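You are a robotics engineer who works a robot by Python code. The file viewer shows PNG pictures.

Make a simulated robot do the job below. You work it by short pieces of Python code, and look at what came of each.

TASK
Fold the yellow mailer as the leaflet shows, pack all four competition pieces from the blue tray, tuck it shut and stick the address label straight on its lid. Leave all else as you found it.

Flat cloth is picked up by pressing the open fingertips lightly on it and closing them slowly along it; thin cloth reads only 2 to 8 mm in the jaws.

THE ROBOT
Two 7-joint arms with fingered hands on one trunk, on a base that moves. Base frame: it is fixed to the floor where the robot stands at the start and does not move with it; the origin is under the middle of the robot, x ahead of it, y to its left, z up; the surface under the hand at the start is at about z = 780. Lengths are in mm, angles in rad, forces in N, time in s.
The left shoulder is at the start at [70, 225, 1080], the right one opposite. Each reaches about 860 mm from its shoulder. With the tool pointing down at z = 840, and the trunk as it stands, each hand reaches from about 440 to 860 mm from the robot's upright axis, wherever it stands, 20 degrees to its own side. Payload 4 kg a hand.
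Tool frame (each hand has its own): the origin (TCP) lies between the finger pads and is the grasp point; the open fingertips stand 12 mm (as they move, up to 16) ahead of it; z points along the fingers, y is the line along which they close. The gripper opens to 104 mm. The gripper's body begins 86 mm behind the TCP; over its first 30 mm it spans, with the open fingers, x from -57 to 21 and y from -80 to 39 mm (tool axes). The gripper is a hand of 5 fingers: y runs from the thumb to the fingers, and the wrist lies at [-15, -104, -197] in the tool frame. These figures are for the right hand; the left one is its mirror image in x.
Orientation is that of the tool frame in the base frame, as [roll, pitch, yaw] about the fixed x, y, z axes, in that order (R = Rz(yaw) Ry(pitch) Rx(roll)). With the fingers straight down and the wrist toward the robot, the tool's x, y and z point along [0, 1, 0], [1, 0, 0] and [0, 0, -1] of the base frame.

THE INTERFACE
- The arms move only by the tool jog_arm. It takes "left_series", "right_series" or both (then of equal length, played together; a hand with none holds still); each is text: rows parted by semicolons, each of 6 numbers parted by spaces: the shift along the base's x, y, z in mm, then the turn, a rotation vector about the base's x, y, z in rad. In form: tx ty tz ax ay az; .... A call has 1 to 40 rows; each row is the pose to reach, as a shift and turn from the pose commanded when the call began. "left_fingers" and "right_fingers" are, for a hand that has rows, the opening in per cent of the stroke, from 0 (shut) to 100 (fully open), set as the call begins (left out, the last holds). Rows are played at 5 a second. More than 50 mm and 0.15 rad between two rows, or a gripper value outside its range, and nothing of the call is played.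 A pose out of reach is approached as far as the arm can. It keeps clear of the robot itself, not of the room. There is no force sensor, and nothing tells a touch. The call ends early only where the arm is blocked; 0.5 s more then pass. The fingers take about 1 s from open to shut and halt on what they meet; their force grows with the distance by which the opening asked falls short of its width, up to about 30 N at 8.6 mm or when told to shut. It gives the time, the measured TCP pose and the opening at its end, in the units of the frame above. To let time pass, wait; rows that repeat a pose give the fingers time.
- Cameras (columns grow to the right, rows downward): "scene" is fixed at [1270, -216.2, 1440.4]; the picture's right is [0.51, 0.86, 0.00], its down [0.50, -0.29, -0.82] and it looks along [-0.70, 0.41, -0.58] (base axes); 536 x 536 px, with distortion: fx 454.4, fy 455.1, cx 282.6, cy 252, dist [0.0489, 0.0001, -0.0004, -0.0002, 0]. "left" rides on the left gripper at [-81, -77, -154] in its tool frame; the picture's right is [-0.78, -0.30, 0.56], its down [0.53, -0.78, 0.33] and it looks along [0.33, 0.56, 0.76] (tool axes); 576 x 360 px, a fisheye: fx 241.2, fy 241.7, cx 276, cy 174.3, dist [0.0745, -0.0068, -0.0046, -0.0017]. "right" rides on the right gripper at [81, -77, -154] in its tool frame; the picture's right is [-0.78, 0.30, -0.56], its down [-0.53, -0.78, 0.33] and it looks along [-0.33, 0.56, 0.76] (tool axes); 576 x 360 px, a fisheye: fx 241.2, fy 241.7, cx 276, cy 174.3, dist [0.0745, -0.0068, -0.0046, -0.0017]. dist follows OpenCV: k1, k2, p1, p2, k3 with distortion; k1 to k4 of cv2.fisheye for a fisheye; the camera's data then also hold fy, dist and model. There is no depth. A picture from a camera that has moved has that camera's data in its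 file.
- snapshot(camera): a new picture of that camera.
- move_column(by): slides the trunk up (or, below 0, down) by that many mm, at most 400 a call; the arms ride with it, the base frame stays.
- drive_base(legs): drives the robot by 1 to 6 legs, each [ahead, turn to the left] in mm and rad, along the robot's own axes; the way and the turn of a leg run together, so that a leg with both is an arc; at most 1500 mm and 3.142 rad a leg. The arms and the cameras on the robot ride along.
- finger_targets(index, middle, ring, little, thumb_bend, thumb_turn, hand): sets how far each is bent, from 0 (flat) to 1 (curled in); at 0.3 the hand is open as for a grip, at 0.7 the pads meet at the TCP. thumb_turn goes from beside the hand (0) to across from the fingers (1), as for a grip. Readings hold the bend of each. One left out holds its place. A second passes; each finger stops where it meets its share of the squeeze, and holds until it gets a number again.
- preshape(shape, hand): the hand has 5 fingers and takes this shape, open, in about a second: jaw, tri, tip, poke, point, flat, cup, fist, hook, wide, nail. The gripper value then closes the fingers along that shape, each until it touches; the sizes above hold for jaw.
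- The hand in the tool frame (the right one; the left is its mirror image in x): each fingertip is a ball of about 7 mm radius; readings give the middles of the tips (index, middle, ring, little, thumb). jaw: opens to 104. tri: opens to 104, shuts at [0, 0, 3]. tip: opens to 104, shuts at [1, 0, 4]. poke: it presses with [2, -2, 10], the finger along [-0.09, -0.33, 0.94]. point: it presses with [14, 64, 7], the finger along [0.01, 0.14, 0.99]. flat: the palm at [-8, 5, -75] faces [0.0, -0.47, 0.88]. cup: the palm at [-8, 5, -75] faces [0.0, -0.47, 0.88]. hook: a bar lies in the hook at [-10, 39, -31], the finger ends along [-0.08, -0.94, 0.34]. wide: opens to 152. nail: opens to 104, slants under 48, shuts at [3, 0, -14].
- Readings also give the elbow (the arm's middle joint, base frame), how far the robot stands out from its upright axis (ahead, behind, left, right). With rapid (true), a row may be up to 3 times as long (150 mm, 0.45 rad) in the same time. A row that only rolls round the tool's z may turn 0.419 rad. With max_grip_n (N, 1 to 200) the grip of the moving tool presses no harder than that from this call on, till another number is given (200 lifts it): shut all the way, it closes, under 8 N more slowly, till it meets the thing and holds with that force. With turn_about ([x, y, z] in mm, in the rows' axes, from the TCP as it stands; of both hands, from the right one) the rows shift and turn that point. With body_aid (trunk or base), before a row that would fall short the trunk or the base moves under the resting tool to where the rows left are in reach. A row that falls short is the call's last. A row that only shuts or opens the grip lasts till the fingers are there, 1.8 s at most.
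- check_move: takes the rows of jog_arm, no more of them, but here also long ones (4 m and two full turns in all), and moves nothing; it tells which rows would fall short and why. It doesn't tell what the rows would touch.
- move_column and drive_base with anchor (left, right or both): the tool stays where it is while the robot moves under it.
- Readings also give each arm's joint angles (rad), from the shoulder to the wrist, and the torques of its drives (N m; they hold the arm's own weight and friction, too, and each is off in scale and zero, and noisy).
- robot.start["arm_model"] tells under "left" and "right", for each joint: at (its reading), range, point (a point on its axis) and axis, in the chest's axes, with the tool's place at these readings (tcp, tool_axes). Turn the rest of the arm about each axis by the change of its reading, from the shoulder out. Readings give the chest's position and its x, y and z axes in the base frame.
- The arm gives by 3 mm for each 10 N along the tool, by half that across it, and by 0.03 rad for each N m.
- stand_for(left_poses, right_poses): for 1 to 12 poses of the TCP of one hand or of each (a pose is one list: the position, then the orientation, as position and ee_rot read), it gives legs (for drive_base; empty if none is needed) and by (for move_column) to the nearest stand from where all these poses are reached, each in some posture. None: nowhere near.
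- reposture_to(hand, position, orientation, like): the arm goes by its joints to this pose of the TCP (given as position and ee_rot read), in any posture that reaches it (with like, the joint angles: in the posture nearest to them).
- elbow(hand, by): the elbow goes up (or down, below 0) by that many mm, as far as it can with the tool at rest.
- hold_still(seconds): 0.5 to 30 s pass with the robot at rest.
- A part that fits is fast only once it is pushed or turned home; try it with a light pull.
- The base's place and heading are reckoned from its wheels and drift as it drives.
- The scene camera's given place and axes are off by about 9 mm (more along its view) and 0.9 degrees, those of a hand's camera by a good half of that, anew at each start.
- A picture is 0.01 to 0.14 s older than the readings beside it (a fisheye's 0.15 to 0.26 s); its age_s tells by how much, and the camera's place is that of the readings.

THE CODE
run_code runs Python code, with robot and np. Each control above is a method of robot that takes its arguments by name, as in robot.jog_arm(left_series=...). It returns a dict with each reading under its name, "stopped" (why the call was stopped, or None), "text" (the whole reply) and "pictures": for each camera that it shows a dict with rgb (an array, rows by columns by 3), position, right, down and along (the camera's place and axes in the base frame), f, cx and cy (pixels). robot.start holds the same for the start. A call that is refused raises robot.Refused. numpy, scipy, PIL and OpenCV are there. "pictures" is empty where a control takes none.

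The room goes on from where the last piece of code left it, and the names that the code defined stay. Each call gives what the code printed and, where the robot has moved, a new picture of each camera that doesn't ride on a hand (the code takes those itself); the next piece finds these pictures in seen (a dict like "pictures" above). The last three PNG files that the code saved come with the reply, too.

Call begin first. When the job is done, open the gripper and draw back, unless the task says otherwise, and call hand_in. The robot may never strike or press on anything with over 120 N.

Request:
begin()

```text
The code runs in /workdir/runs/start0.
t: 0.0
left_position: [378.1, 478.9, 1019.1]
left_ee_rot: [3.14, 0.001, 1.569]
left_width: 103.7
left_shape: jaw
left_bend: [0.3, 0.3, 0.3, 0.3, 0.3, 0.97]
left_fingertips: [[-6.2, 58.2, 3.5], [10.8, 58.8, 3.9], [27.6, 60.6, 0.1], [43.3, 57.8, -18.8], [0.4, -57.8, 1.7]]
left_joint angles: [-0.129, 1.239, 0.916, 2.059, 1.414, -1.778, 0.222]
left_joint torques: [3.74, 16.22, 4.86, 1.01, -0.25, 1.09, 0.12]
left_elbow: [67.8, 541.8, 987.5]
right_position: [582.0, -12.1, 972.4]
right_ee_rot: [3.141, 0.0, 1.57]
right_width: 103.6
right_shape: jaw
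right_bend: [0.3, 0.3, 0.3, 0.3, 0.3, 0.97]
right_fingertips: [[5.9, 58.4, 3.1], [-10.5, 59.0, 4.0], [-29.0, 58.6, -0.3], [-43.2, 57.0, -19.1], [-0.7, -59.3, 1.4]]
right_joint angles: [1.527, 0.314, -1.239, 1.66, -2.215, 1.689, -1.948]
right_joint torques: [18.62, 0.93, 5.59, 1.28, -0.96, -0.38, -0.12]
right_elbow: [388.2, -305.6, 1071.0]
trunk travel left (down, up): [-575.0, 365.0]
robot x, y, heading: [0.5, -0.4, 0.004]
stands out: [658.0, 270.0, 608.0, 378.0]
chest position: [0.4, -0.5, 1080.1]
chest axes: [[1.0, 0.0, -0.0001], [0.0, 1.0, -0.0002], [0.0001, 0.0002, 1.0]]
at 0 s; pictures: scene
```

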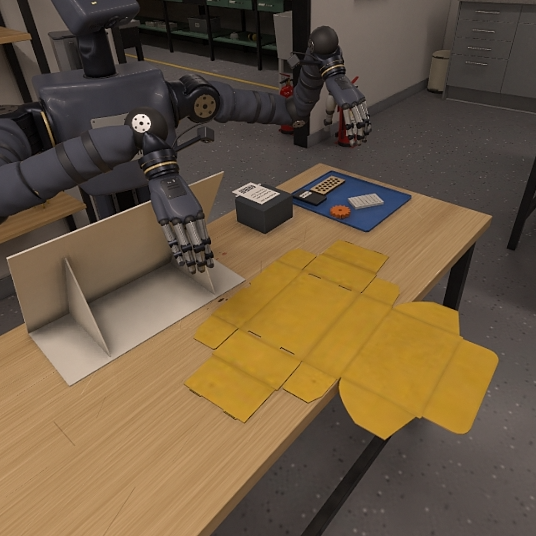

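```python
from PIL import Image
import cv2, json
def save(p,name,scale=2):
    im=Image.fromarray(p['rgb'])
    im=im.resize((int(im.width*scale),int(im.height*scale)),Image.LANCZOS); im.save(name)
print(robot.start.keys())
print(robot.start['arm_model'])
P={}
for c in ['scene','left','right']:
    r=robot.snapshot(camera=c)
    P[c]=r['pictures'][c]
    print({k:v for k,v in P[c].items() if k!='rgb'})
    save(P[c],c+'.png',2)
print(r['text'])
```

```text
dict_keys(['stopped', 'text', 't', 'left_position', 'left_ee_rot', 'left_width', 'left_shape', 'left_bend', 'left_fingertips', 'left_joint angles', 'left_joint torques', 'left_elbow', 'right_position', 'right_ee_rot', 'right_width', 'right_shape', 'right_bend', 'right_fingertips', 'right_joint angles', 'right_joint torques', 'right_elbow', 'trunk travel left (down, up)', 'robot x, y, heading', 'stands out', 'chest position', 'chest axes', 'pictures', 'arm_model'])
{'left': {'at': [-0.1295, 1.23883, 0.91682, 2.05984, 1.41372, -1.77849, 0.22201], 'range': [[-1.15192, 2.96706], [-0.40143, 2.56563], [-2.56563, 2.56563], [0.03491, 2.51327], [-2.86234, 2.86234], [-2.00713, 2.00713], [-3.00197, 3.00197]], 'point': [[69.8, 154.8, 0.1], [69.8, 224.8, 0.1], [65.7, 318.4, -31.9], [70.0, 542.0, -93.1], [139.1, 539.7, -19.2], [273.5, 494.2, 136.6], [306.6, 494.1, 92.7]], 'axis': [[0.0, -1.0, -0.0002], [0.9916, 0.0, -0.129], [0.042, -0.9455, 0.3229], [0.7128, -0.1981, -0.6728], [-0.6378, 0.2159, -0.7393], [-0.1767, -0.9753, -0.1324], [-0.602, 0.0006, 0.7985]], 'slides': [False, False, False, False, False, False, False], 'tcp': [378.0, 479.0, -60.6], 'tool_axes': [[0.0009, 1.0, -0.0001], [1.0, -0.0009, 0.0003], [0.0003, -0.0001, -1.0]]}, 'right': {'at': [1.52769, 0.31486, -1.23901, 1.65981, -2.21482, 1.68983, -1.94849], 'range': [[-1.15192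, 2.96706], [-0.40143, 2.56563], [-2.56563, 2.56563], [0.03491, 2.51327], [-2.86234, 2.86234], [-2.00713, 2.00713], [-3.00197, 3.00197]], 'point': [[69.8, -155.2, 0.0], [69.8, -225.2, 0.0], [163.9, -255.9, -4.0], [389.5, -309.4, -7.2], [430.8, -222.5, 23.8], [477.4, -27.9, 90.3], [510.5, -27.9, 46.4]], 'axis': [[0.0, -1.0, -0.0002], [-0.0429, 0.0002, -0.9991], [0.9499, -0.3098, -0.0409], [-0.0602, -0.3099, 0.9488], [0.2209, 0.9229, 0.3155], [-0.7423, 0.3689, -0.5593], [0.6019, 0.0002, -0.7986]], 'slides': [False, False, False, False, False, False, False], 'tcp': [581.9, -12.9, -106.9], 'tool_axes': [[0.0, 1.0, 0.0003], [1.0, 0.0, 0.0], [0.0, 0.0003, -1.0]]}}
{'position': array([1270. , -216.2, 1440.4]), 'right': array([0.507 , 0.8619, 0.    ]), 'down': array([ 0.497 , -0.2924, -0.817 ]), 'along': array([-0.7042,  0.4142, -0.5767]), 'f': 454.4, 'cx': 282.6, 'cy': 252.0, 'fy': 455.1, 'dist': array([ 0.0489,  0.0001, -0.0004, -0.0002,  0.    ]), 'model': 'radial', 'age_s': 0.137}
{'position': array([ 300.5,  399. , 1172.6]), 'right': array([-0.2972, -0.7764, -0.5558]), 'down': array([-0.7755,  0.5358, -0.334 ]), 'along': array([ 0.5572,  0.3317, -0.7612]), 'f': 241.2, 'cx': 276.0, 'cy': 174.3, 'fy': 241.7, 'dist': array([ 0.0745, -0.0068, -0.0046, -0.0017]), 'model': 'fisheye', 'age_s': 0.183}
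{'position': array([ 505.8,   69. , 1127.2]), 'right': array([ 0.2968, -0.7751,  0.5578]), 'down': array([-0.7759, -0.5362, -0.3322]), 'along': array([ 0.5566, -0.3342, -0.7605]), 'f': 241.2, 'cx': 276.0, 'cy': 174.3, 'fy': 241.7, 'dist': array([ 0.0745, -0.0068, -0.0046, -0.0017]), 'model': 'fisheye', 'age_s': 0.2}
taken
at 0 s; pictures: scene.png, left.png, right.png
```

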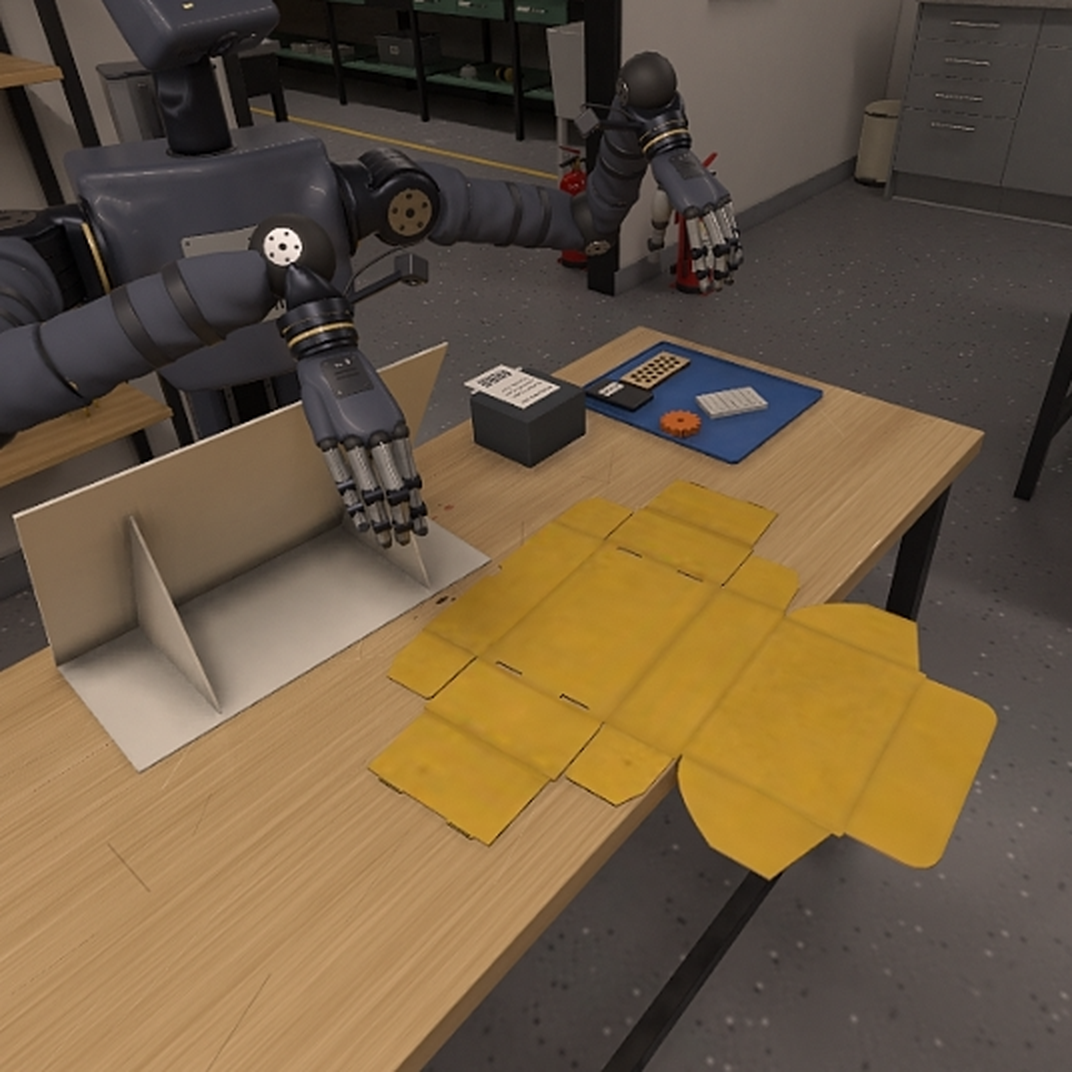

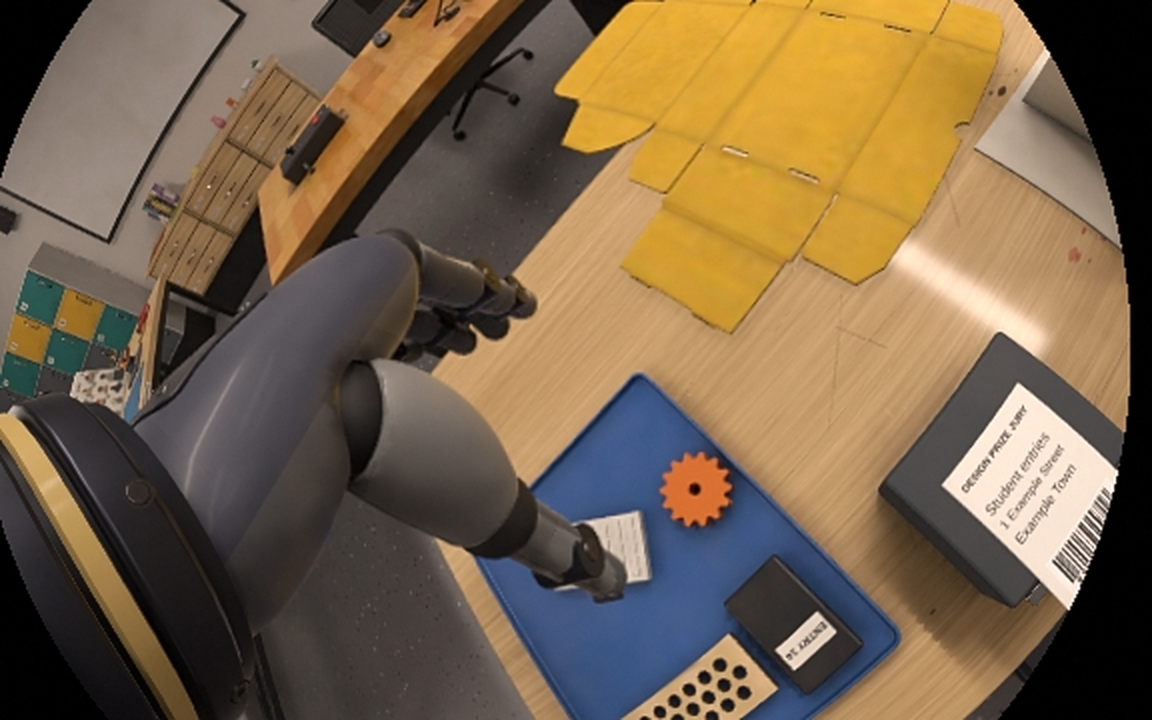

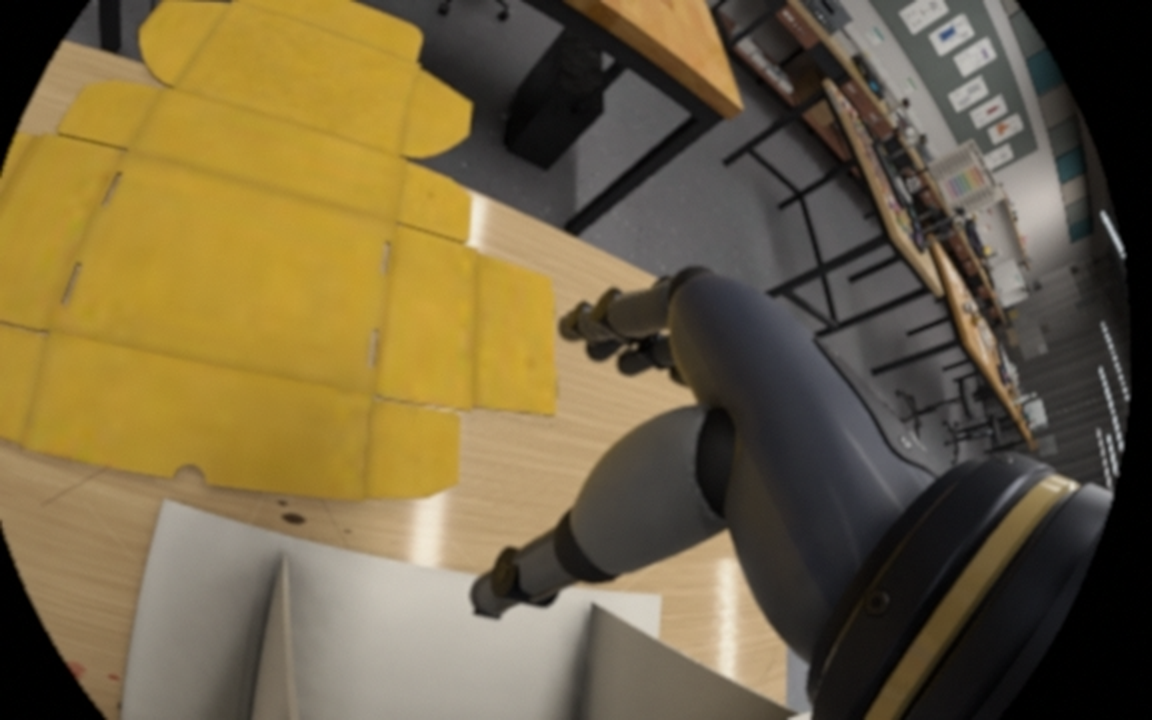

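```python
from scipy.spatial.transform import Rotation as Rot
import os
def camR(p): return np.array([p['right'],p['down'],p['along']],float)
def proj(p,X):
    X=np.atleast_2d(np.array(X,float))
    c=(X-p['position'])@camR(p).T
    d=p['dist']
    if p['model']=='fisheye':
        r=np.hypot(c[:,0],c[:,1]); th=np.arctan2(r,c[:,2])
        td=th*(1+d[0]*th**2+d[1]*th**4+d[2]*th**6+d[3]*th**8)
        s=td/np.maximum(r,1e-9)
        u=p['f']*c[:,0]*s+p['cx']; v=p['fy']*c[:,1]*s+p['cy']
        bad=th>1.45
    else:
        x=c[:,0]/c[:,2]; y=c[:,1]/c[:,2]; r2=x*x+y*y
        k=1+d[0]*r2+d[1]*r2**2+d[4]*r2**3
        xd=x*k+2*d[2]*x*y+d[3]*(r2+2*x*x); yd=y*k+d[2]*(r2+2*y*y)+2*d[3]*x*y
        u=p['f']*xd+p['cx']; v=p['fy']*yd+p['cy']; bad=c[:,2]<=0
    u=np.where(bad,-1e4,u); v=np.where(bad,-1e4,v)
    return np.stack([u,v],1)
def ray(p,uv):
    uv=np.atleast_2d(np.array(uv,float)); d=p['dist']
    x=(uv[:,0]-p['cx'])/p['f']; y=(uv[:,1]-p['cy'])/p['fy']
    if p['model']=='fisheye':
        td=np.hypot(x,y); th=td.copy()
        for _ in range(20):
            f=th*(1+d[0]*th**2+d[1]*th**4+d[2]*th**6+d[3]*th**8)-td
            fp=1+3*d[0]*th**2+5*d[1]*th**4+7*d[2]*th**6+9*d[3]*th**8
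            th-=f/fp
        s=np.sin(th)/np.maximum(td,1e-9)
        c=np.stack([x*s,y*s,np.cos(th)],1)
    else:
        K=np.array([[p['f'],0,p['cx']],[0,p['fy'],p['cy']],[0,0,1.]])
        n=cv2.undistortPoints(uv.reshape(-1,1,2),K,np.array(d,float)).reshape(-1,2)
        c=np.c_[n,np.ones(len(n))]; c/=np.linalg.norm(c,axis=1)[:,None]
    return c@camR(p)
def hit(p,uv,z=780):
    r=ray(p,uv); t=(z-p['position'][2])/r[:,2]
    return p['position']+r*t[:,None]
def tri(obs):
    A=np.zeros((3,3)); b=np.zeros(3)
    for p,uv in obs:
        r=ray(p,uv)[0]; M=np.eye(3)-np.outer(r,r); A+=M; b+=M@p['position']
    X=np.linalg.solve(A,b)
    return X,[np.round(proj(p,X)[0]-np.array(uv),1) for p,uv in obs]
def ortho(p,x0,x1,y0,y1,z=780,s=1.5,name=None,grid=50):
    # picture: up = +x, left = +y
    W=int((y1-y0)*s); H=int((x1-x0)*s)
    yy,xx=np.meshgrid(y1-np.arange(W)/s,x1-np.arange(H)/s)
    uv=proj(p,np.c_[xx.ravel(),yy.ravel(),np.full(xx.size,z)]).astype(np.float32)
    im=cv2.remap(p['rgb'],uv[:,0].reshape(H,W),uv[:,1].reshape(H,W),cv2.INTER_CUBIC)
    im=np.ascontiguousarray(im)
    if grid:
        ov=im.copy()
        for x in range(int(np.ceil(x0/grid))*grid,int(x1)+1,grid):
            v=int((x1-x)*s); cv2.line(ov,(0,v),(W,v),(0,255,255),1); cv2.putText(im,str(x),(2,v-2),0,0.4,(255,0,0),1);cv2.putText(ov,str(x),(2,v-2),0,0.4,(255,0,0),1)
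        for y in range(int(np.ceil(y0/grid))*grid,int(y1)+1,grid):
            u=int((y1-y)*s); cv2.line(ov,(u,0),(u,H),(0,255,255),1); cv2.putText(im,str(y),(u+2,12),0,0.4,(255,0,0),1);cv2.putText(ov,str(y),(u+2,12),0,0.4,(255,0,0),1)
        im=cv2.addWeighted(im,0.75,ov,0.25,0)
    if name: Image.fromarray(im).save(name)
    return im
for c in P: ortho(P[c],200,1100,-400,700,780,1.0,'o_'+c+'.png')
```

```text
at 0 s; pictures: o_scene.png, o_left.png, o_right.png
```

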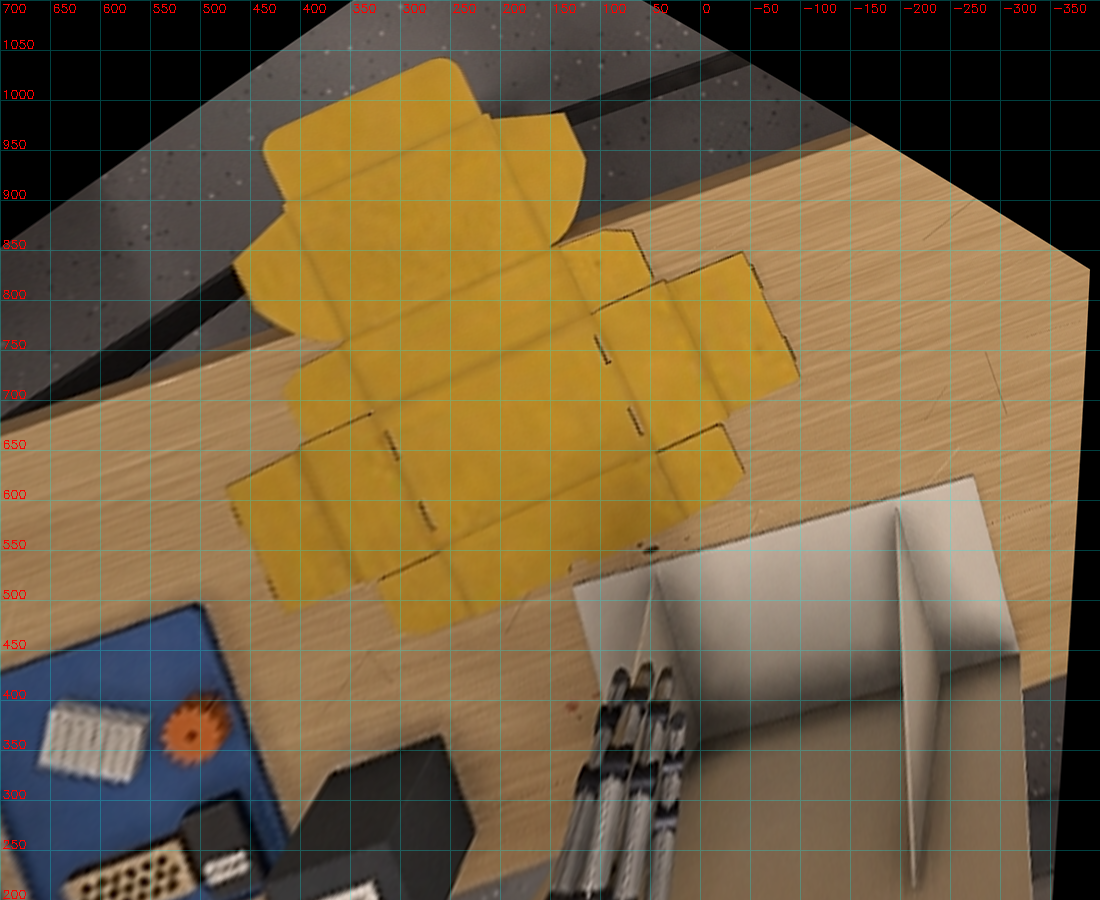

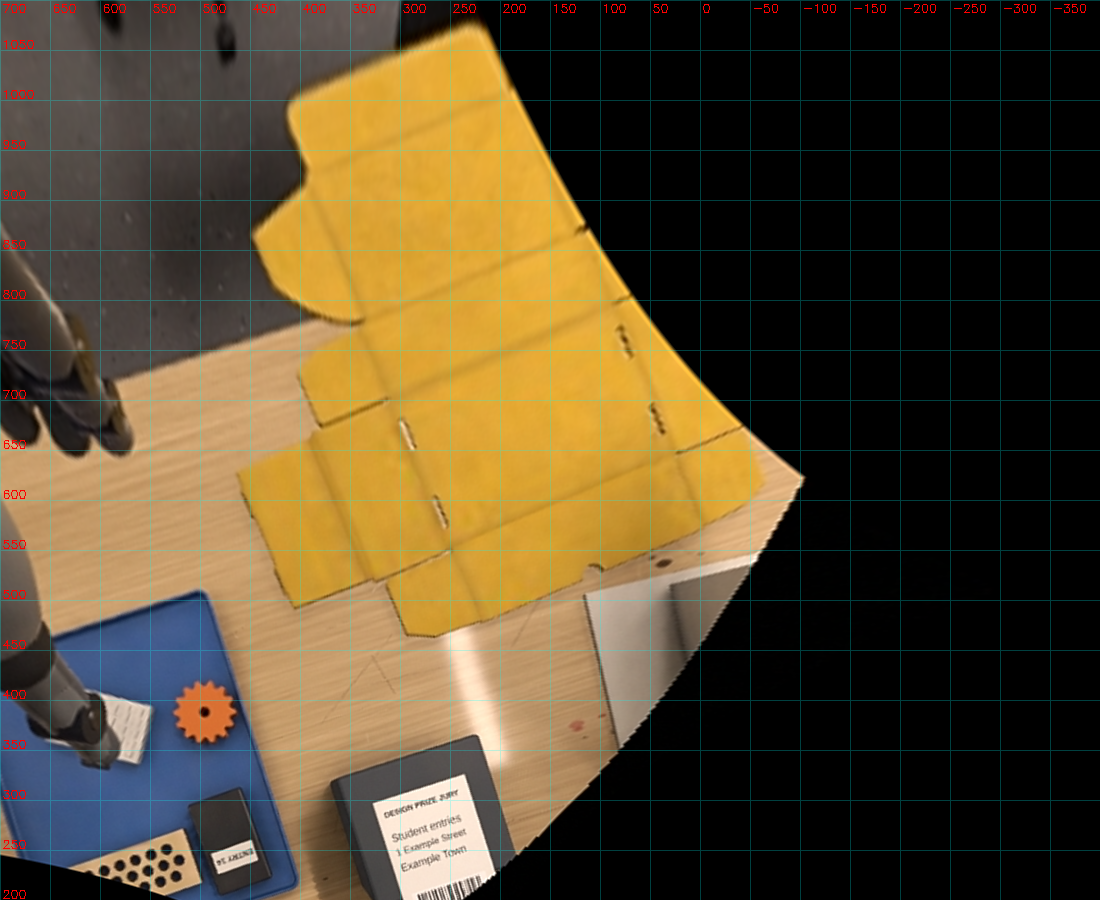

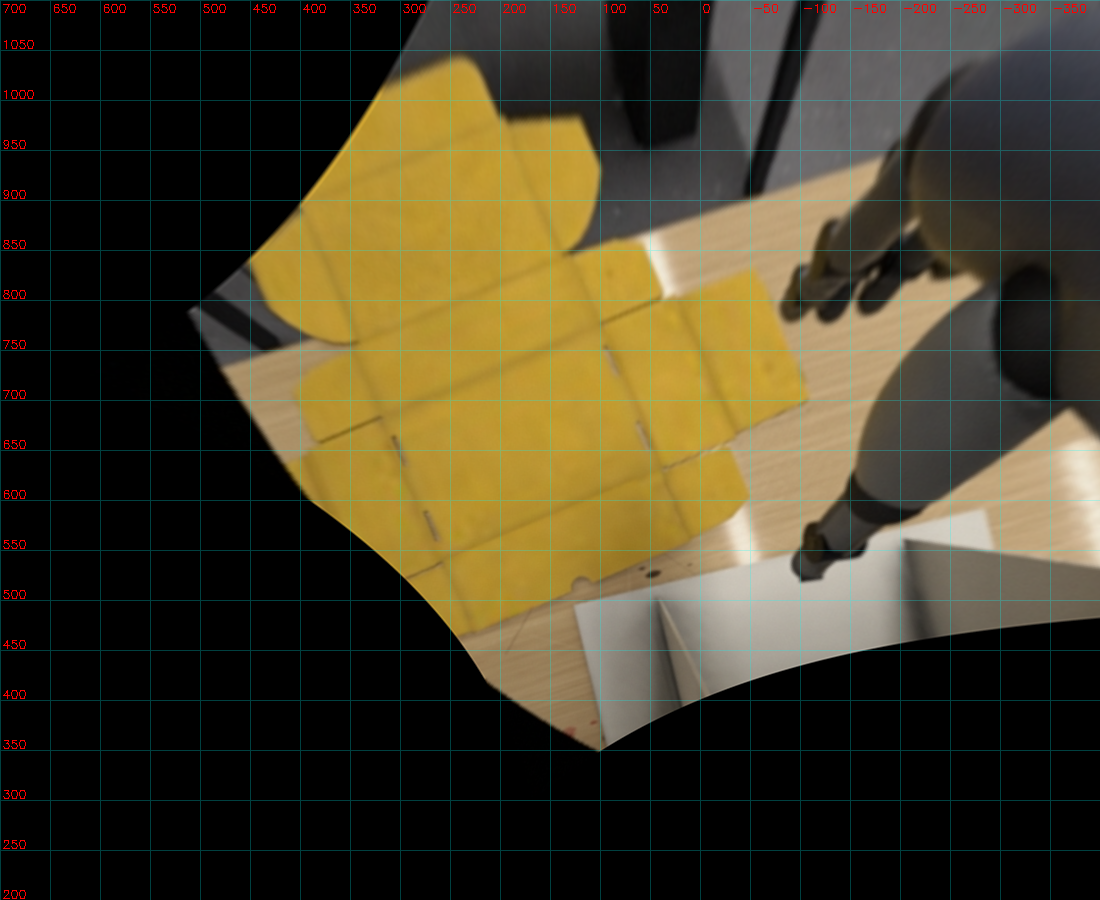

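```python
S=P['scene']
def hitplane(p,uv,p0,n):
    r=ray(p,uv); n=np.array(n,float); t=((np.array(p0,float)-p['position'])@n)/(r@n)
    return p['position']+r*t[:,None]
np.set_printoptions(precision=2,suppress=True,linewidth=150)
a=hit(S,[(60/2,667/2),(140/2,770/2),(490/2,559/2)],782); print(a)
d=a[1]-a[0]; d/=np.linalg.norm(d); n=np.cross(d,[0,0,1])
print(hitplane(S,[(14/2,513/2)],a[0],n), hitplane(S,[(447/2,343/2)],a[2],n))
print('table corners',hit(S,[(640/2,326/2),(984/2,432/2),(410/2,1066/2),(0,667/2)],780))
print('floor things',hit(S,[(612/2,294/2),(1025/2,497/2)],0))
for z in (300,450,600): print(z,hit(S,[(170/2,412/2),(0,470/2)],z))
import inspect
print([m for m in dir(robot) if not m.startswith('_')])
```

```text
[[ 453.5  -315.57  782.  ]
 [ 625.7  -270.96  782.  ]
 [ 516.88  125.87  782.  ]]
[[ 555.09 -289.25 1022.96]] [[ 470.39  113.82 1037.11]]
table corners [[  68.04  641.57  780.  ]
 [ 610.89  852.97  780.  ]
 [ 969.41 -159.16  780.  ]
 [ 421.01 -365.41  780.  ]]
floor things [[-1666.24  1731.67     0.  ]
 [  122.77  1922.84     0.  ]]
300 [[-969.9   -49.59  300.  ]
 [-881.84 -427.47  300.  ]]
450 [[-675.28  -71.51  450.  ]
 [-598.81 -399.68  450.  ]]
600 [[-380.66  -93.42  600.  ]
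 [-315.77 -371.89  600.  ]]
['Refused', 'start']
at 0 s; pictures: none, as the robot has not moved
```

```python
ST={'r':robot.start}
CMD={}
def Rof(e): return Rot.from_euler('xyz',e).as_matrix()
def eul(R): return Rot.from_matrix(R).as_euler('xyz')
def upd(r):
    if 'left_position' in r: ST['r']=r
    return r
def meas(h): r=ST['r']; return np.array(r[h+'_position'],float),Rof(r[h+'_ee_rot'])
def sync(h=None):
    for k in ([h] if h else ['left','right']): CMD[k]=meas(k)
sync()
def Rz(a): return Rot.from_euler('z',a,degrees=True).as_matrix()
def Rx(a): return Rot.from_euler('x',a,degrees=True).as_matrix()
def Ry(a): return Rot.from_euler('y',a,degrees=True).as_matrix()
R0=np.array([[0,1,0],[1,0,0],[0,0,-1.]]).T
def interp(p0,Ra,p1,Rb,n):
    rv=Rot.from_matrix(Rb@Ra.T).as_rotvec()
    return [(p0+(p1-p0)*k/n,Rot.from_rotvec(rv*k/n).as_matrix()@Ra) for k in range(1,n+1)]
def nsteps(p0,Ra,p1,Rb,v,w):
    return int(max(1,np.ceil(np.linalg.norm(p1-p0)/v),np.ceil(np.linalg.norm(Rot.from_matrix(Rb@Ra.T).as_rotvec())/w)))
def rows(h,poses):
    p0,Ra=CMD[h]
    return '; '.join(' '.join('%.2f'%x for x in (p-p0))+' '+' '.join('%.5f'%x for x in Rot.from_matrix(R@Ra.T).as_rotvec()) for p,R in poses)
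def play(L=None,Rr=None,lf=None,rf=None,quiet=False,**kw):
    n=max(len(L or []),len(Rr or []))
    if L and len(L)<n: L=L+[L[-1]]*(n-len(L))
    if Rr and len(Rr)<n: Rr=Rr+[Rr[-1]]*(n-len(Rr))
    for i in range(0,n,40):
        a=dict(kw)
        if L: a['left_series']=rows('left',L[i:i+40])
        if Rr: a['right_series']=rows('right',Rr[i:i+40])
        if i==0:
            if lf is not None: a['left_fingers']=lf
            if rf is not None: a['right_fingers']=rf
        r=upd(robot.jog_arm(**a))
        if r['stopped']:
            print('STOPPED',r['stopped']); print(r['text'][:600])
            if L: sync('left')
            if Rr: sync('right')
            return r
        if L: CMD['left']=L[i:i+40][-1]
        if Rr: CMD['right']=Rr[i:i+40][-1]
    if not quiet:
        for h,s in (('left',L),('right',Rr)):
            if s: report(h)
    return r
def report(h):
    p,R=meas(h); pc,Rc=CMD[h]; r=ST['r']
    print(h,'t',r['t'],'pos',p,'err',p-pc,'rot err',Rot.from_matrix(R@Rc.T).as_rotvec().round(3).tolist(),'w',r[h+'_width'],'elb',r[h+'_elbow'])
def path(h,wps,v=35,w=0.12,start=None):
    p,R=start or CMD[h]; out=[]
    for wp in wps:
        p1=np.array(wp[0],float) if wp[0] is not None else p
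        R1=wp[1] if len(wp)>1 and wp[1] is not None else R
        out+=interp(p,R,p1,R1,nsteps(p,R,p1,R1,v,w)); p,R=p1,R1
    return out
def go(h,p=None,R=None,f=None,v=35,w=0.12,**kw):
    s=path(h,[(p,R)],v,w)
    return play(L=s,lf=f,**kw) if h=='left' else play(Rr=s,rf=f,**kw)
def gos(h,wps,f=None,v=35,w=0.12,**kw):
    s=path(h,wps,v,w)
    return play(L=s,lf=f,**kw) if h=='left' else play(Rr=s,rf=f,**kw)
def check(h,wps):
    p,R=CMD[h]; out=[]
    for wp in wps:
        p=np.array(wp[0],float) if wp[0] is not None else p
        R=wp[1] if len(wp)>1 and wp[1] is not None else R
        out.append((p,R))
    r=robot.check_move(**{h+'_series':rows(h,out)}); print(r['text']); return r
def snap(c,name=None,scale=2):
    p=robot.snapshot(camera=c)['pictures'][c]; P[c]=p
    if name: save(p,name,scale)
    return p
r=upd(robot.move_column(by=200)); print(r['text']); sync()
```

```text
t: 3.1
left_position: [378.8, 480.3, 1218.1]
left_ee_rot: [3.14, 0.003, 1.569]
left_width: 103.7
left_shape: jaw
left_bend: [0.3, 0.3, 0.3, 0.3, 0.3, 0.97]
left_fingertips: [[-6.2, 58.2, 3.5], [10.8, 58.8, 3.9], [27.6, 60.6, 0.1], [43.3, 57.8, -18.8], [0.4, -57.8, 1.7]]
left_joint angles: [-0.131, 1.243, 0.916, 2.058, 1.417, -1.777, 0.223]
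left_joint torques: [4.27, 16.66, 5.12, 0.58, -0.08, 1.02, 0.07]
left_elbow: [69.2, 543.8, 1190.5]
right_position: [583.7, -11.9, 1172.0]
right_ee_rot: [-3.14, 0.0, 1.57]
right_width: 103.6
right_shape: jaw
right_bend: [0.3, 0.3, 0.3, 0.3, 0.3, 0.97]
right_fingertips: [[5.9, 58.4, 3.1], [-10.5, 59.0, 4.0], [-29.0, 58.6, -0.3], [-43.2, 57.0, -19.1], [-0.7, -59.3, 1.4]]
right_joint angles: [1.529, 0.314, -1.237, 1.66, -2.213, 1.691, -1.95]
right_joint torques: [18.92, 0.14, 5.88, 0.69, -0.86, -0.3, -0.16]
right_elbow: [390.5, -307.6, 1272.4]
trunk travel left (down, up): [-775.0, 165.0]
robot x, y, heading: [0.5, -0.4, 0.004]
stands out: [659.0, 270.0, 608.0, 378.0]
chest position: [0.2, 0.6, 1279.6]
chest axes: [[1.0, 0.0, -0.0005], [0.0, 1.0, -0.0004], [0.0005, 0.0004, 1.0]]
at 3 s; pictures: scene
```

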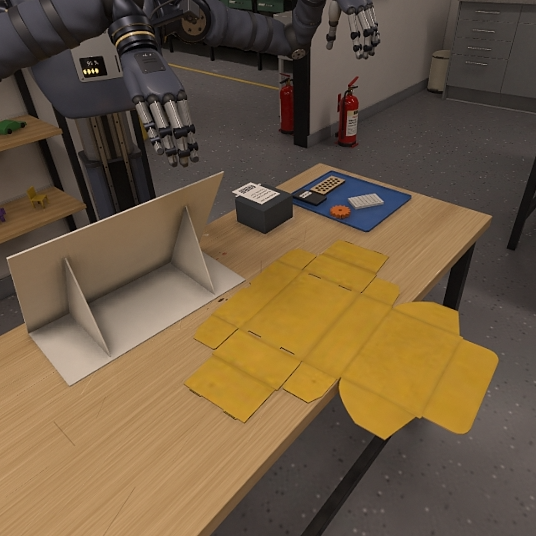

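```python
CAMT={'left':(np.array([-81,-77,-154.]),None),'right':(np.array([81,-77,-154.]),None)}
for h in ['left','right']:
    p=snap(h); tp,tR=meas(h)
    CAMT[h]=(tR.T@(p['position']-tp), camR(p)@tR)
    print(CAMT[h])
def vcam(h,p,R):
    c=dict(P[h]); c['position']=p+R@CAMT[h][0]; M=CAMT[h][1]@R.T
    c['right'],c['down'],c['along']=M; return c
def align(a,b):
    a=a/np.linalg.norm(a); b=b/np.linalg.norm(b); v=np.cross(a,b); s=np.linalg.norm(v)
    return Rot.from_rotvec(v/max(s,1e-9)*np.arctan2(s,a@b)).as_matrix()
def lookpose(h,C,T,uv,Rref=R0,roll=0):
    C=np.array(C,float);T=np.array(T,float)
    c=vcam(h,np.zeros(3),Rref); d=ray(c,uv)[0]
    R=align(d,T-C)@Rref
    ax=(T-C)/np.linalg.norm(T-C)
    R=Rot.from_rotvec(ax*np.radians(roll)).as_matrix()@R
    return C-R@CAMT[h][0],R
corn=np.array([[453,-315,782],[345,85,782],[450,114,1030],[555,-289,1025]])
for C in [(230,20,1130),(250,-40,1100),(260,-60,1080)]:
  for roll in (0,-30,30):
    p,R=lookpose('left',C,(455,-95,905),(370,150),roll=roll)
    print(C,roll,p,R[:,2],R[:,1],proj(vcam('left',p,R),corn).round().tolist())
    check('left',[(p,R)])
```

```text
(array([ -82.8 ,  -76.01, -153.17]), array([[-0.78, -0.29,  0.56],
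       [ 0.53, -0.78,  0.33],
       [ 0.34,  0.55,  0.76]]))
(array([  81.04,  -79.41, -153.37]), array([[-0.78,  0.3 , -0.56],
       [-0.54, -0.78,  0.33],
       [-0.33,  0.56,  0.76]]))
(230, 20, 1130) 0 [355.31  45.24 989.45] [ 0.25 -0.3  -0.92] [ 0.95 -0.1   0.29] [[469.0, 145.0], [311.0, 314.0], [175.0, 163.0], [412.0, 11.0]]
left hand would fall short: row 1 (row 1: joint 4 at its end (1 is at the shoulder); short by 327.0 mm and 0.279 rad; the last pose is in reach with the trunk moved by 50.0 mm; with body_aid the robot looks for a place from which the rows are in reach)
left fingertips at the last pose, as now bent (base frame): [[410.0, 32.0, 1006.0], [414.0, 47.0, 1001.0], [417.0, 65.0, 1001.0], [412.0, 85.0, 1013.0], [299.0, 50.0, 972.0]]
(230, 20, 1130) -30 [321.23  29.13 963.6 ] [ 0.24 -0.52 -0.82] [0.95 0.3  0.08] [[457.0, 197.0], [243.0, 264.0], [189.0, 69.0], [479.0, 53.0]]
left hand would fall short: row 1 (row 1: joint 4 at its end (1 is at the shoulder); short by 359.0 mm and 0.454 rad; the last pose is in reach with the trunk moved by 50.0 mm; with body_aid the robot looks for a place from which the rows are in reach)
left fingertips at the last pose, as now bent (base frame): [[378.0, 39.0, 970.0], [375.0, 53.0, 960.0], [372.0, 69.0, 954.0], [361.0, 90.0, 960.0], [265.0, 9.0, 958.0]]
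(230, 20, 1130) 30 [ 385.79   39.26 1022.98] [ 0.35 -0.07 -0.93] [ 0.78 -0.52  0.34] [[451.0, 94.0], [399.0, 327.0], [203.0, 252.0], [337.0, 11.0]]
left hand would fall short: row 1 (row 1: joint 4 at its end (1 is at the shoulder); short by 314.0 mm and 0.436 rad; the last pose is in reach with the trunk moved by 50.0 mm; with body_aid the robot looks for a place from which the rows are in reach)
left fingertips at the last pose, as now bent (base frame): [[429.0, 3.0, 1040.0], [438.0, 17.0, 1042.0], [447.0, 31.0, 1048.0], [445.0, 46.0, 1066.0], [340.0, 69.0, 1002.0]]
(250, -40, 1100) 0 [375.58  14.12 968.11] [ 0.3  -0.16 -0.94] [ 0.95 -0.05  0.31] [[497.0, 136.0], [306.0, 329.0], [148.0, 178.0], [418.0, -19.0]]
left hand would fall short: row 1 (row 1: joint 4 at its end (1 is at the shoulder); short by 368.0 mm and 0.244 rad; another posture of the arm reaches the last pose; with body_aid the robot looks for a place from which the rows are in reach)
left fingertips at the last pose, as now bent (base frame): [[430.0, 4.0, 985.0], [433.0, 21.0, 982.0], [434.0, 38.0, 984.0], [427.0, 56.0, 999.0], [319.0, 15.0, 949.0]]
(250, -40, 1100) -30 [343.9   -1.85 939.3 ] [ 0.31 -0.39 -0.87] [0.91 0.38 0.15] [[485.0, 205.0], [232.0, 274.0], [157.0, 71.0], [500.0, 30.0]]
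left hand would fall short: row 1 (row 1: joint 4 at its end (1 is at the shoulder); short by 401.0 mm and 0.454 rad; another posture of the arm reaches the last pose; with body_aid the robot looks for a place from which the rows are in reach)
left fingertips at the last pose, as now bent (base frame): [[399.0, 13.0, 949.0], [395.0, 27.0, 940.0], [390.0, 43.0, 936.0], [378.0, 62.0, 945.0], [290.0, -26.0, 930.0]]
(250, -40, 1100) 30 [ 405.68    6.99 1001.76] [ 0.38  0.07 -0.92] [ 0.82 -0.48  0.3 ] [[470.0, 71.0], [401.0, 343.0], [185.0, 277.0], [327.0, -17.0]]
left hand would fall short: row 1 (row 1: joint 4 at its end (1 is at the shoulder); short by 354.0 mm and 0.436 rad; another posture of the arm reaches the last pose; with body_aid the robot looks for a place from which the rows are in reach)
left fingertips at the last pose, as now bent (base frame): [[451.0, -27.0, 1016.0], [460.0, -13.0, 1020.0], [466.0, 1.0, 1028.0], [463.0, 15.0, 1048.0], [357.0, 35.0, 983.0]]
(260, -60, 1080) 0 [387.15   4.85 954.61] [ 0.33 -0.1  -0.94] [ 0.94 -0.02  0.34] [[513.0, 132.0], [303.0, 338.0], [136.0, 182.0], [419.0, -34.0]]
left hand would fall short: row 1 (row 1: joint 4 at its end (1 is at the shoulder); short by 383.0 mm and 0.262 rad; another posture of the arm reaches the last pose; with body_aid the robot looks for a place from which the rows are in reach)
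left fingertips at the last pose, as now bent (base frame): [[442.0, -4.0, 973.0], [444.0, 13.0, 971.0], [444.0, 30.0, 973.0], [436.0, 47.0, 989.0], [332.0, 5.0, 934.0]]
(260, -60, 1080) -30 [356.97 -10.98 924.15] [ 0.35 -0.34 -0.87] [0.89 0.41 0.2 ] [[500.0, 211.0], [226.0, 281.0], [144.0, 70.0], [509.0, 19.0]]
left hand would fall short: row 1 (row 1: joint 4 at its end (1 is at the shoulder); short by 418.0 mm and 0.454 rad; another posture of the arm reaches the last pose; with body_aid the robot looks for a place from which the rows are in reach)
left fingertips at the last pose, as now bent (base frame): [[411.0, 5.0, 937.0], [407.0, 20.0, 928.0], [402.0, 36.0, 925.0], [388.0, 54.0, 934.0], [304.0, -37.0, 912.0]]
(260, -60, 1080) 30 [416.51  -2.66 988.83] [ 0.4   0.13 -0.91] [ 0.83 -0.46  0.3 ] [[481.0, 59.0], [403.0, 353.0], [175.0, 286.0], [321.0, -30.0]]
left hand would fall short: row 1 (row 1: joint 4 at its end (1 is at the shoulder); short by 370.0 mm and 0.436 rad; another posture of the arm reaches the last pose; with body_aid the robot looks for a place from which the rows are in reach)
left fingertips at the last pose, as now bent (base frame): [[463.0, -35.0, 1003.0], [471.0, -21.0, 1007.0], [476.0, -7.0, 1016.0], [472.0, 5.0, 1037.0], [367.0, 24.0, 970.0]]
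at 3 s; pictures: scene
```

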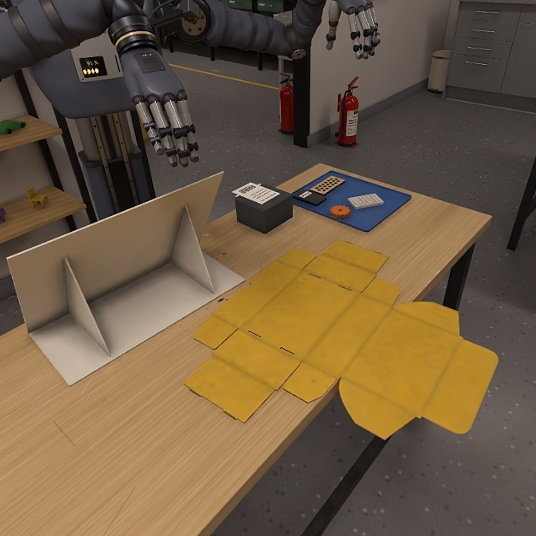

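```python
AM=robot.start['arm_model']
from scipy.optimize import least_squares
def rodr(a,t):
    K=np.array([[0,-a[2],a[1]],[a[2],0,-a[0]],[-a[1],a[0],0]]); return np.eye(3)+np.sin(t)*K+(1-np.cos(t))*K@K
def chest():
    r=ST['r']; return np.array(r['chest position'],float),np.array(r['chest axes'],float).T
def fk(h,q,ch=None,jac=False):
    m=AM[h]; cp,cR=ch or chest()
    R=cR.copy(); t=cp.copy(); pts=[]; axs=[]
    for i in range(7):
        a=np.array(m['axis'][i]); a=a/np.linalg.norm(a); p=np.array(m['point'][i])
        pts.append(R@p+t); axs.append(R@a)
        Ri=rodr(a,q[i]-m['at'][i]); t=R@(p-Ri@p)+t; R=R@Ri
    tp=R@np.array(m['tcp'])+t; tR=R@np.array(m['tool_axes']).T
    if jac:
        J=np.array([np.r_[np.cross(axs[i],tp-pts[i]),axs[i]*200] for i in range(7)]).T
        return tp,tR,np.array(pts),J
    return tp,tR,np.array(pts)
def ik(h,p,R,q0,ch=None,it=80,center=0.15):
    lo,hi=np.array(AM[h]['range']).T; q=np.array(q0,float); mid=(lo+hi)/2; half=(hi-lo)/2
    for k in range(it):
        tp,tR,pts,J=fk(h,q,ch,True)
        e=np.r_[p-tp,200*Rot.from_matrix(R@tR.T).as_rotvec()]
        Ji=J.T@np.linalg.inv(J@J.T+100*np.eye(6))
        u=(q-mid)/half
        dq=Ji@e
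        if k<it-10: dq+=(np.eye(7)-np.linalg.pinv(J)@J)@(-center*u**7)
        dq*=min(1,0.3/max(np.abs(dq).max(),1e-9))
        q=np.clip(q+dq,lo+0.02,hi-0.02)
    tp,tR,pts=fk(h,q,ch)
    err=np.linalg.norm(p-tp)+200*np.linalg.norm(Rot.from_matrix(R@tR.T).as_rotvec())
    return q,err,pts,np.minimum(q-lo,hi-q).min()
def qnow(h): return np.array(ST['r'][h+'_joint angles'])
for h in ['left','right']:
    tp,tR,pts=fk(h,qnow(h)); print(tp,meas(h)[0]); print(pts)
    print(np.linalg.norm(pts[3]-pts[1]),np.linalg.norm(pts[5]-pts[3]))
for C in [(230,20,1130),(250,-40,1100),(230,80,1130),(200,120,1100)]:
  for roll in (0,30,60):
    p,R=lookpose('left',C,(455,-95,905),(370,150),roll=roll)
    q,e,pts,m=ik('left',p,R,qnow('left')); print(C,roll,q,round(e,1),round(m,2),pts[3],pts[5])
```

```text
[ 378.44  479.23 1219.05] [ 378.8  480.3 1218.1]
[[  70.    155.4  1279.6 ]
 [  70.    225.4  1279.58]
 [  65.89  319.12 1247.93]
 [  70.2   542.94 1187.55]
 [ 139.53  540.5  1261.23]
 [ 274.44  494.68 1416.49]
 [ 307.43  494.51 1372.52]]
330.6087442120307 310.5788293546035
[ 581.61  -11.86 1173.58] [ 583.7  -11.9 1172. ]
[[  70.   -154.6  1279.63]
 [  70.   -224.6  1279.66]
 [ 164.13 -255.22 1275.74]
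 [ 389.78 -308.54 1272.78]
 [ 430.95 -221.65 1303.98]
 [ 477.26  -27.11 1370.85]
 [ 510.33  -27.03 1326.93]]
330.6804956311664 310.60414764137903
(230, 20, 1130) 0 [-0.05  0.45 -0.78  2.49 -0.22 -1.36  0.86] 45.7 0.02 [ 68.67 354.76 975.32] [ 220.54  124.58 1118.19]
(230, 20, 1130) 30 [ 0.39  0.55 -0.97  2.49  0.01 -1.47  0.62] 31.1 0.02 [ 190.82  384.24 1015.99] [ 254.08  118.27 1163.35]
(230, 20, 1130) 60 [ 0.79  0.51 -1.18  2.49  0.21 -1.53  0.34] 0.0 0.03 [ 285.19  371.   1075.13] [ 262.04   91.55 1208.65]
(250, -40, 1100) 0 [ 0.04  0.28 -0.96  2.4  -0.48 -1.48  0.88] 0.0 0.12 [ 95.66 300.23 958.57] [ 218.77   64.78 1119.39]
(250, -40, 1100) 30 [ 0.43  0.34 -1.1   2.37 -0.22 -1.62  0.57] 0.0 0.14 [210.43 318.24 995.04] [ 251.27   55.84 1156.08]
(250, -40, 1100) 60 [-1.13  2.55  1.03  2.43  0.41 -1.49  1.41] 278.5 0.02 [ 330.41  396.42 1390.19] [ 305.77  118.03 1254.73]
(230, 80, 1130) 0 [-0.29  0.48 -0.4   2.49  0.17 -1.07  0.63] 53.2 0.02 [  2.88 370.24 990.06] [ 231.2   191.54 1101.41]
(230, 80, 1130) 30 [ 0.07  0.65 -0.58  2.49  0.28 -1.14  0.39] 46.3 0.02 [ 106.8   416.14 1012.06] [ 267.74  185.96 1144.61]
(230, 80, 1130) 60 [ 0.48  0.69 -0.85  2.49  0.38 -1.23  0.12] 35.3 0.02 [ 204.68  423.89 1052.05] [ 284.72  157.15 1189.53]
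(200, 120, 1100) 0 [-0.61  0.25 -0.08  2.49  0.58 -0.79  0.04] 20.7 0.02 [ -96.65  304.43 1005.19] [ 197.25  230.46 1073.06]
(200, 120, 1100) 30 [-0.4   0.41 -0.16  2.49  0.55 -0.89 -0.2 ] 54.0 0.02 [-28.97 354.21 991.62] [ 233.93  229.96 1100.75]
(200, 120, 1100) 60 [-0.12  0.59 -0.38  2.49  0.46 -1.   -0.36] 93.0 0.02 [  56.38  401.4  1000.04] [ 261.4   208.61 1131.4 ]
at 3 s; pictures: none, as the robot has not moved
```

```python
Rl=Rz(110)@R0
r=check('left',[((150,680,1250),Rl)])
if 'fall short' not in r['text']:
    go('left',(150,680,1250),Rl,v=45,w=0.14)
    snap('left','left.png')
```

```text
left hand would fall short: row 1 (row 1: joint 1, 6 at its end (1 is at the shoulder); short by 105.0 mm and 0.663 rad; another posture of the arm reaches the last pose; with body_aid the robot looks for a place from which the rows are in reach)
left fingertips at the last pose, as now bent (base frame): [[135.0, 735.0, 1248.0], [119.0, 731.0, 1247.0], [102.0, 726.0, 1251.0], [89.0, 718.0, 1270.0], [170.0, 624.0, 1249.0]]
at 3 s; pictures: scene
```

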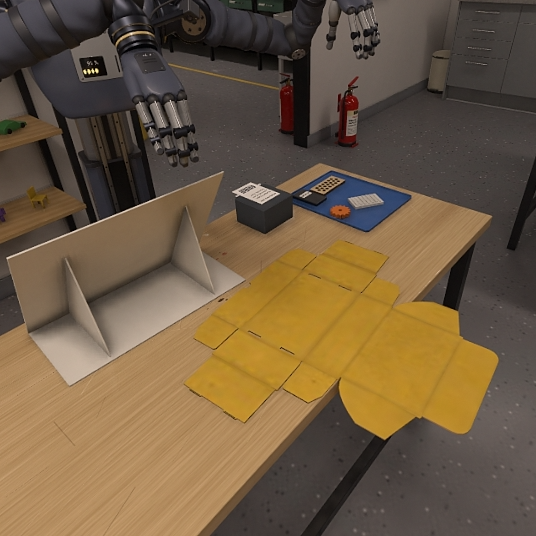

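```python
for p,yaw,pit in [((100,850,1250),90,0),((0,880,1250),110,0),((-100,850,1250),120,-10),((200,800,1250),80,0)]:
    R=Rz(yaw)@Ry(pit)@R0
    q,e,pts,m=ik('left',np.array(p,float),R,qnow('left')); print(p,q,round(e,1),round(m,2),pts[3])
    r=check('left',[((400,700,1250),Rz(40)@R0),(p,R)])
```

```text
(100, 850, 1250) [-0.3   1.29  1.69  1.23  0.18 -1.86  0.14] 0.0 0.15 [  46.6   547.91 1210.73]
every row is in reach
left fingertips at the last pose, as now bent (base frame): [[105.0, 907.0, 1248.0], [88.0, 908.0, 1247.0], [71.0, 909.0, 1251.0], [56.0, 906.0, 1270.0], [99.0, 790.0, 1249.0]]
(0, 880, 1250) [ 0.04  1.38  1.72  1.02 -0.35 -1.73  0.08] 0.0 0.27 [  68.78  553.22 1236.76]
every row is in reach
left fingertips at the last pose, as now bent (base frame): [[-15.0, 935.0, 1248.0], [-31.0, 931.0, 1247.0], [-48.0, 926.0, 1251.0], [-61.0, 918.0, 1270.0], [20.0, 824.0, 1249.0]]
(-100, 850, 1250) [ 0.12  1.27  1.88  1.31 -0.58 -1.62 -0.08] 0.0 0.39 [  73.12  546.26 1199.94]
every row is in reach
left fingertips at the last pose, as now bent (base frame): [[-124.0, 902.0, 1258.0], [-140.0, 894.0, 1257.0], [-154.0, 886.0, 1261.0], [-164.0, 873.0, 1280.0], [-72.0, 799.0, 1239.0]]
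(200, 800, 1250) [-0.53  1.28  1.58  1.42  0.55 -1.89  0.4 ] 0.0 0.11 [  31.04  546.99 1213.51]
every row is in reach
left fingertips at the last pose, as now bent (base frame): [[215.0, 855.0, 1248.0], [199.0, 859.0, 1247.0], [182.0, 863.0, 1251.0], [167.0, 863.0, 1270.0], [189.0, 741.0, 1249.0]]
at 3 s; pictures: scene
```

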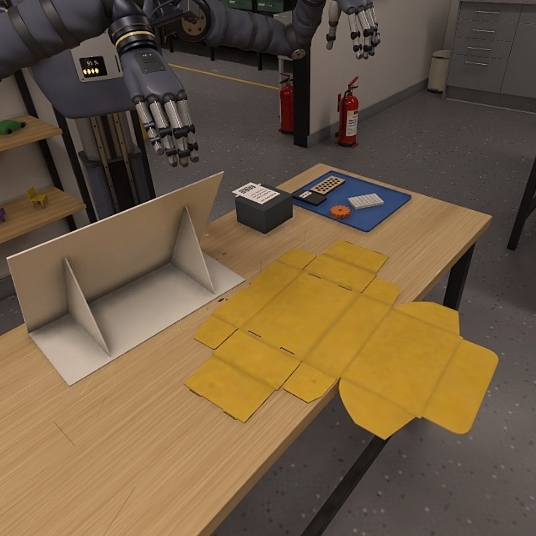

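```python
gos('left',[((400,700,1250),Rz(40)@R0),((150,850,1250),Rz(85)@R0),((-150,830,1250),Rz(135)@R0)],v=45,w=0.14)
p=snap('left','left.png')
ortho(p,-1500,800,-1000,1300,0,0.45,'o.png',grid=200);
```

```text
left t 7.3 pos [-150.9  829.9 1248.8] err [-0.9 -0.1 -1.2] rot err [-0.006, -0.003, -0.001] w 103.4 elb [52.9, 553.6, 1246.1]
at 7 s; pictures: scene, left.png, o.png
```

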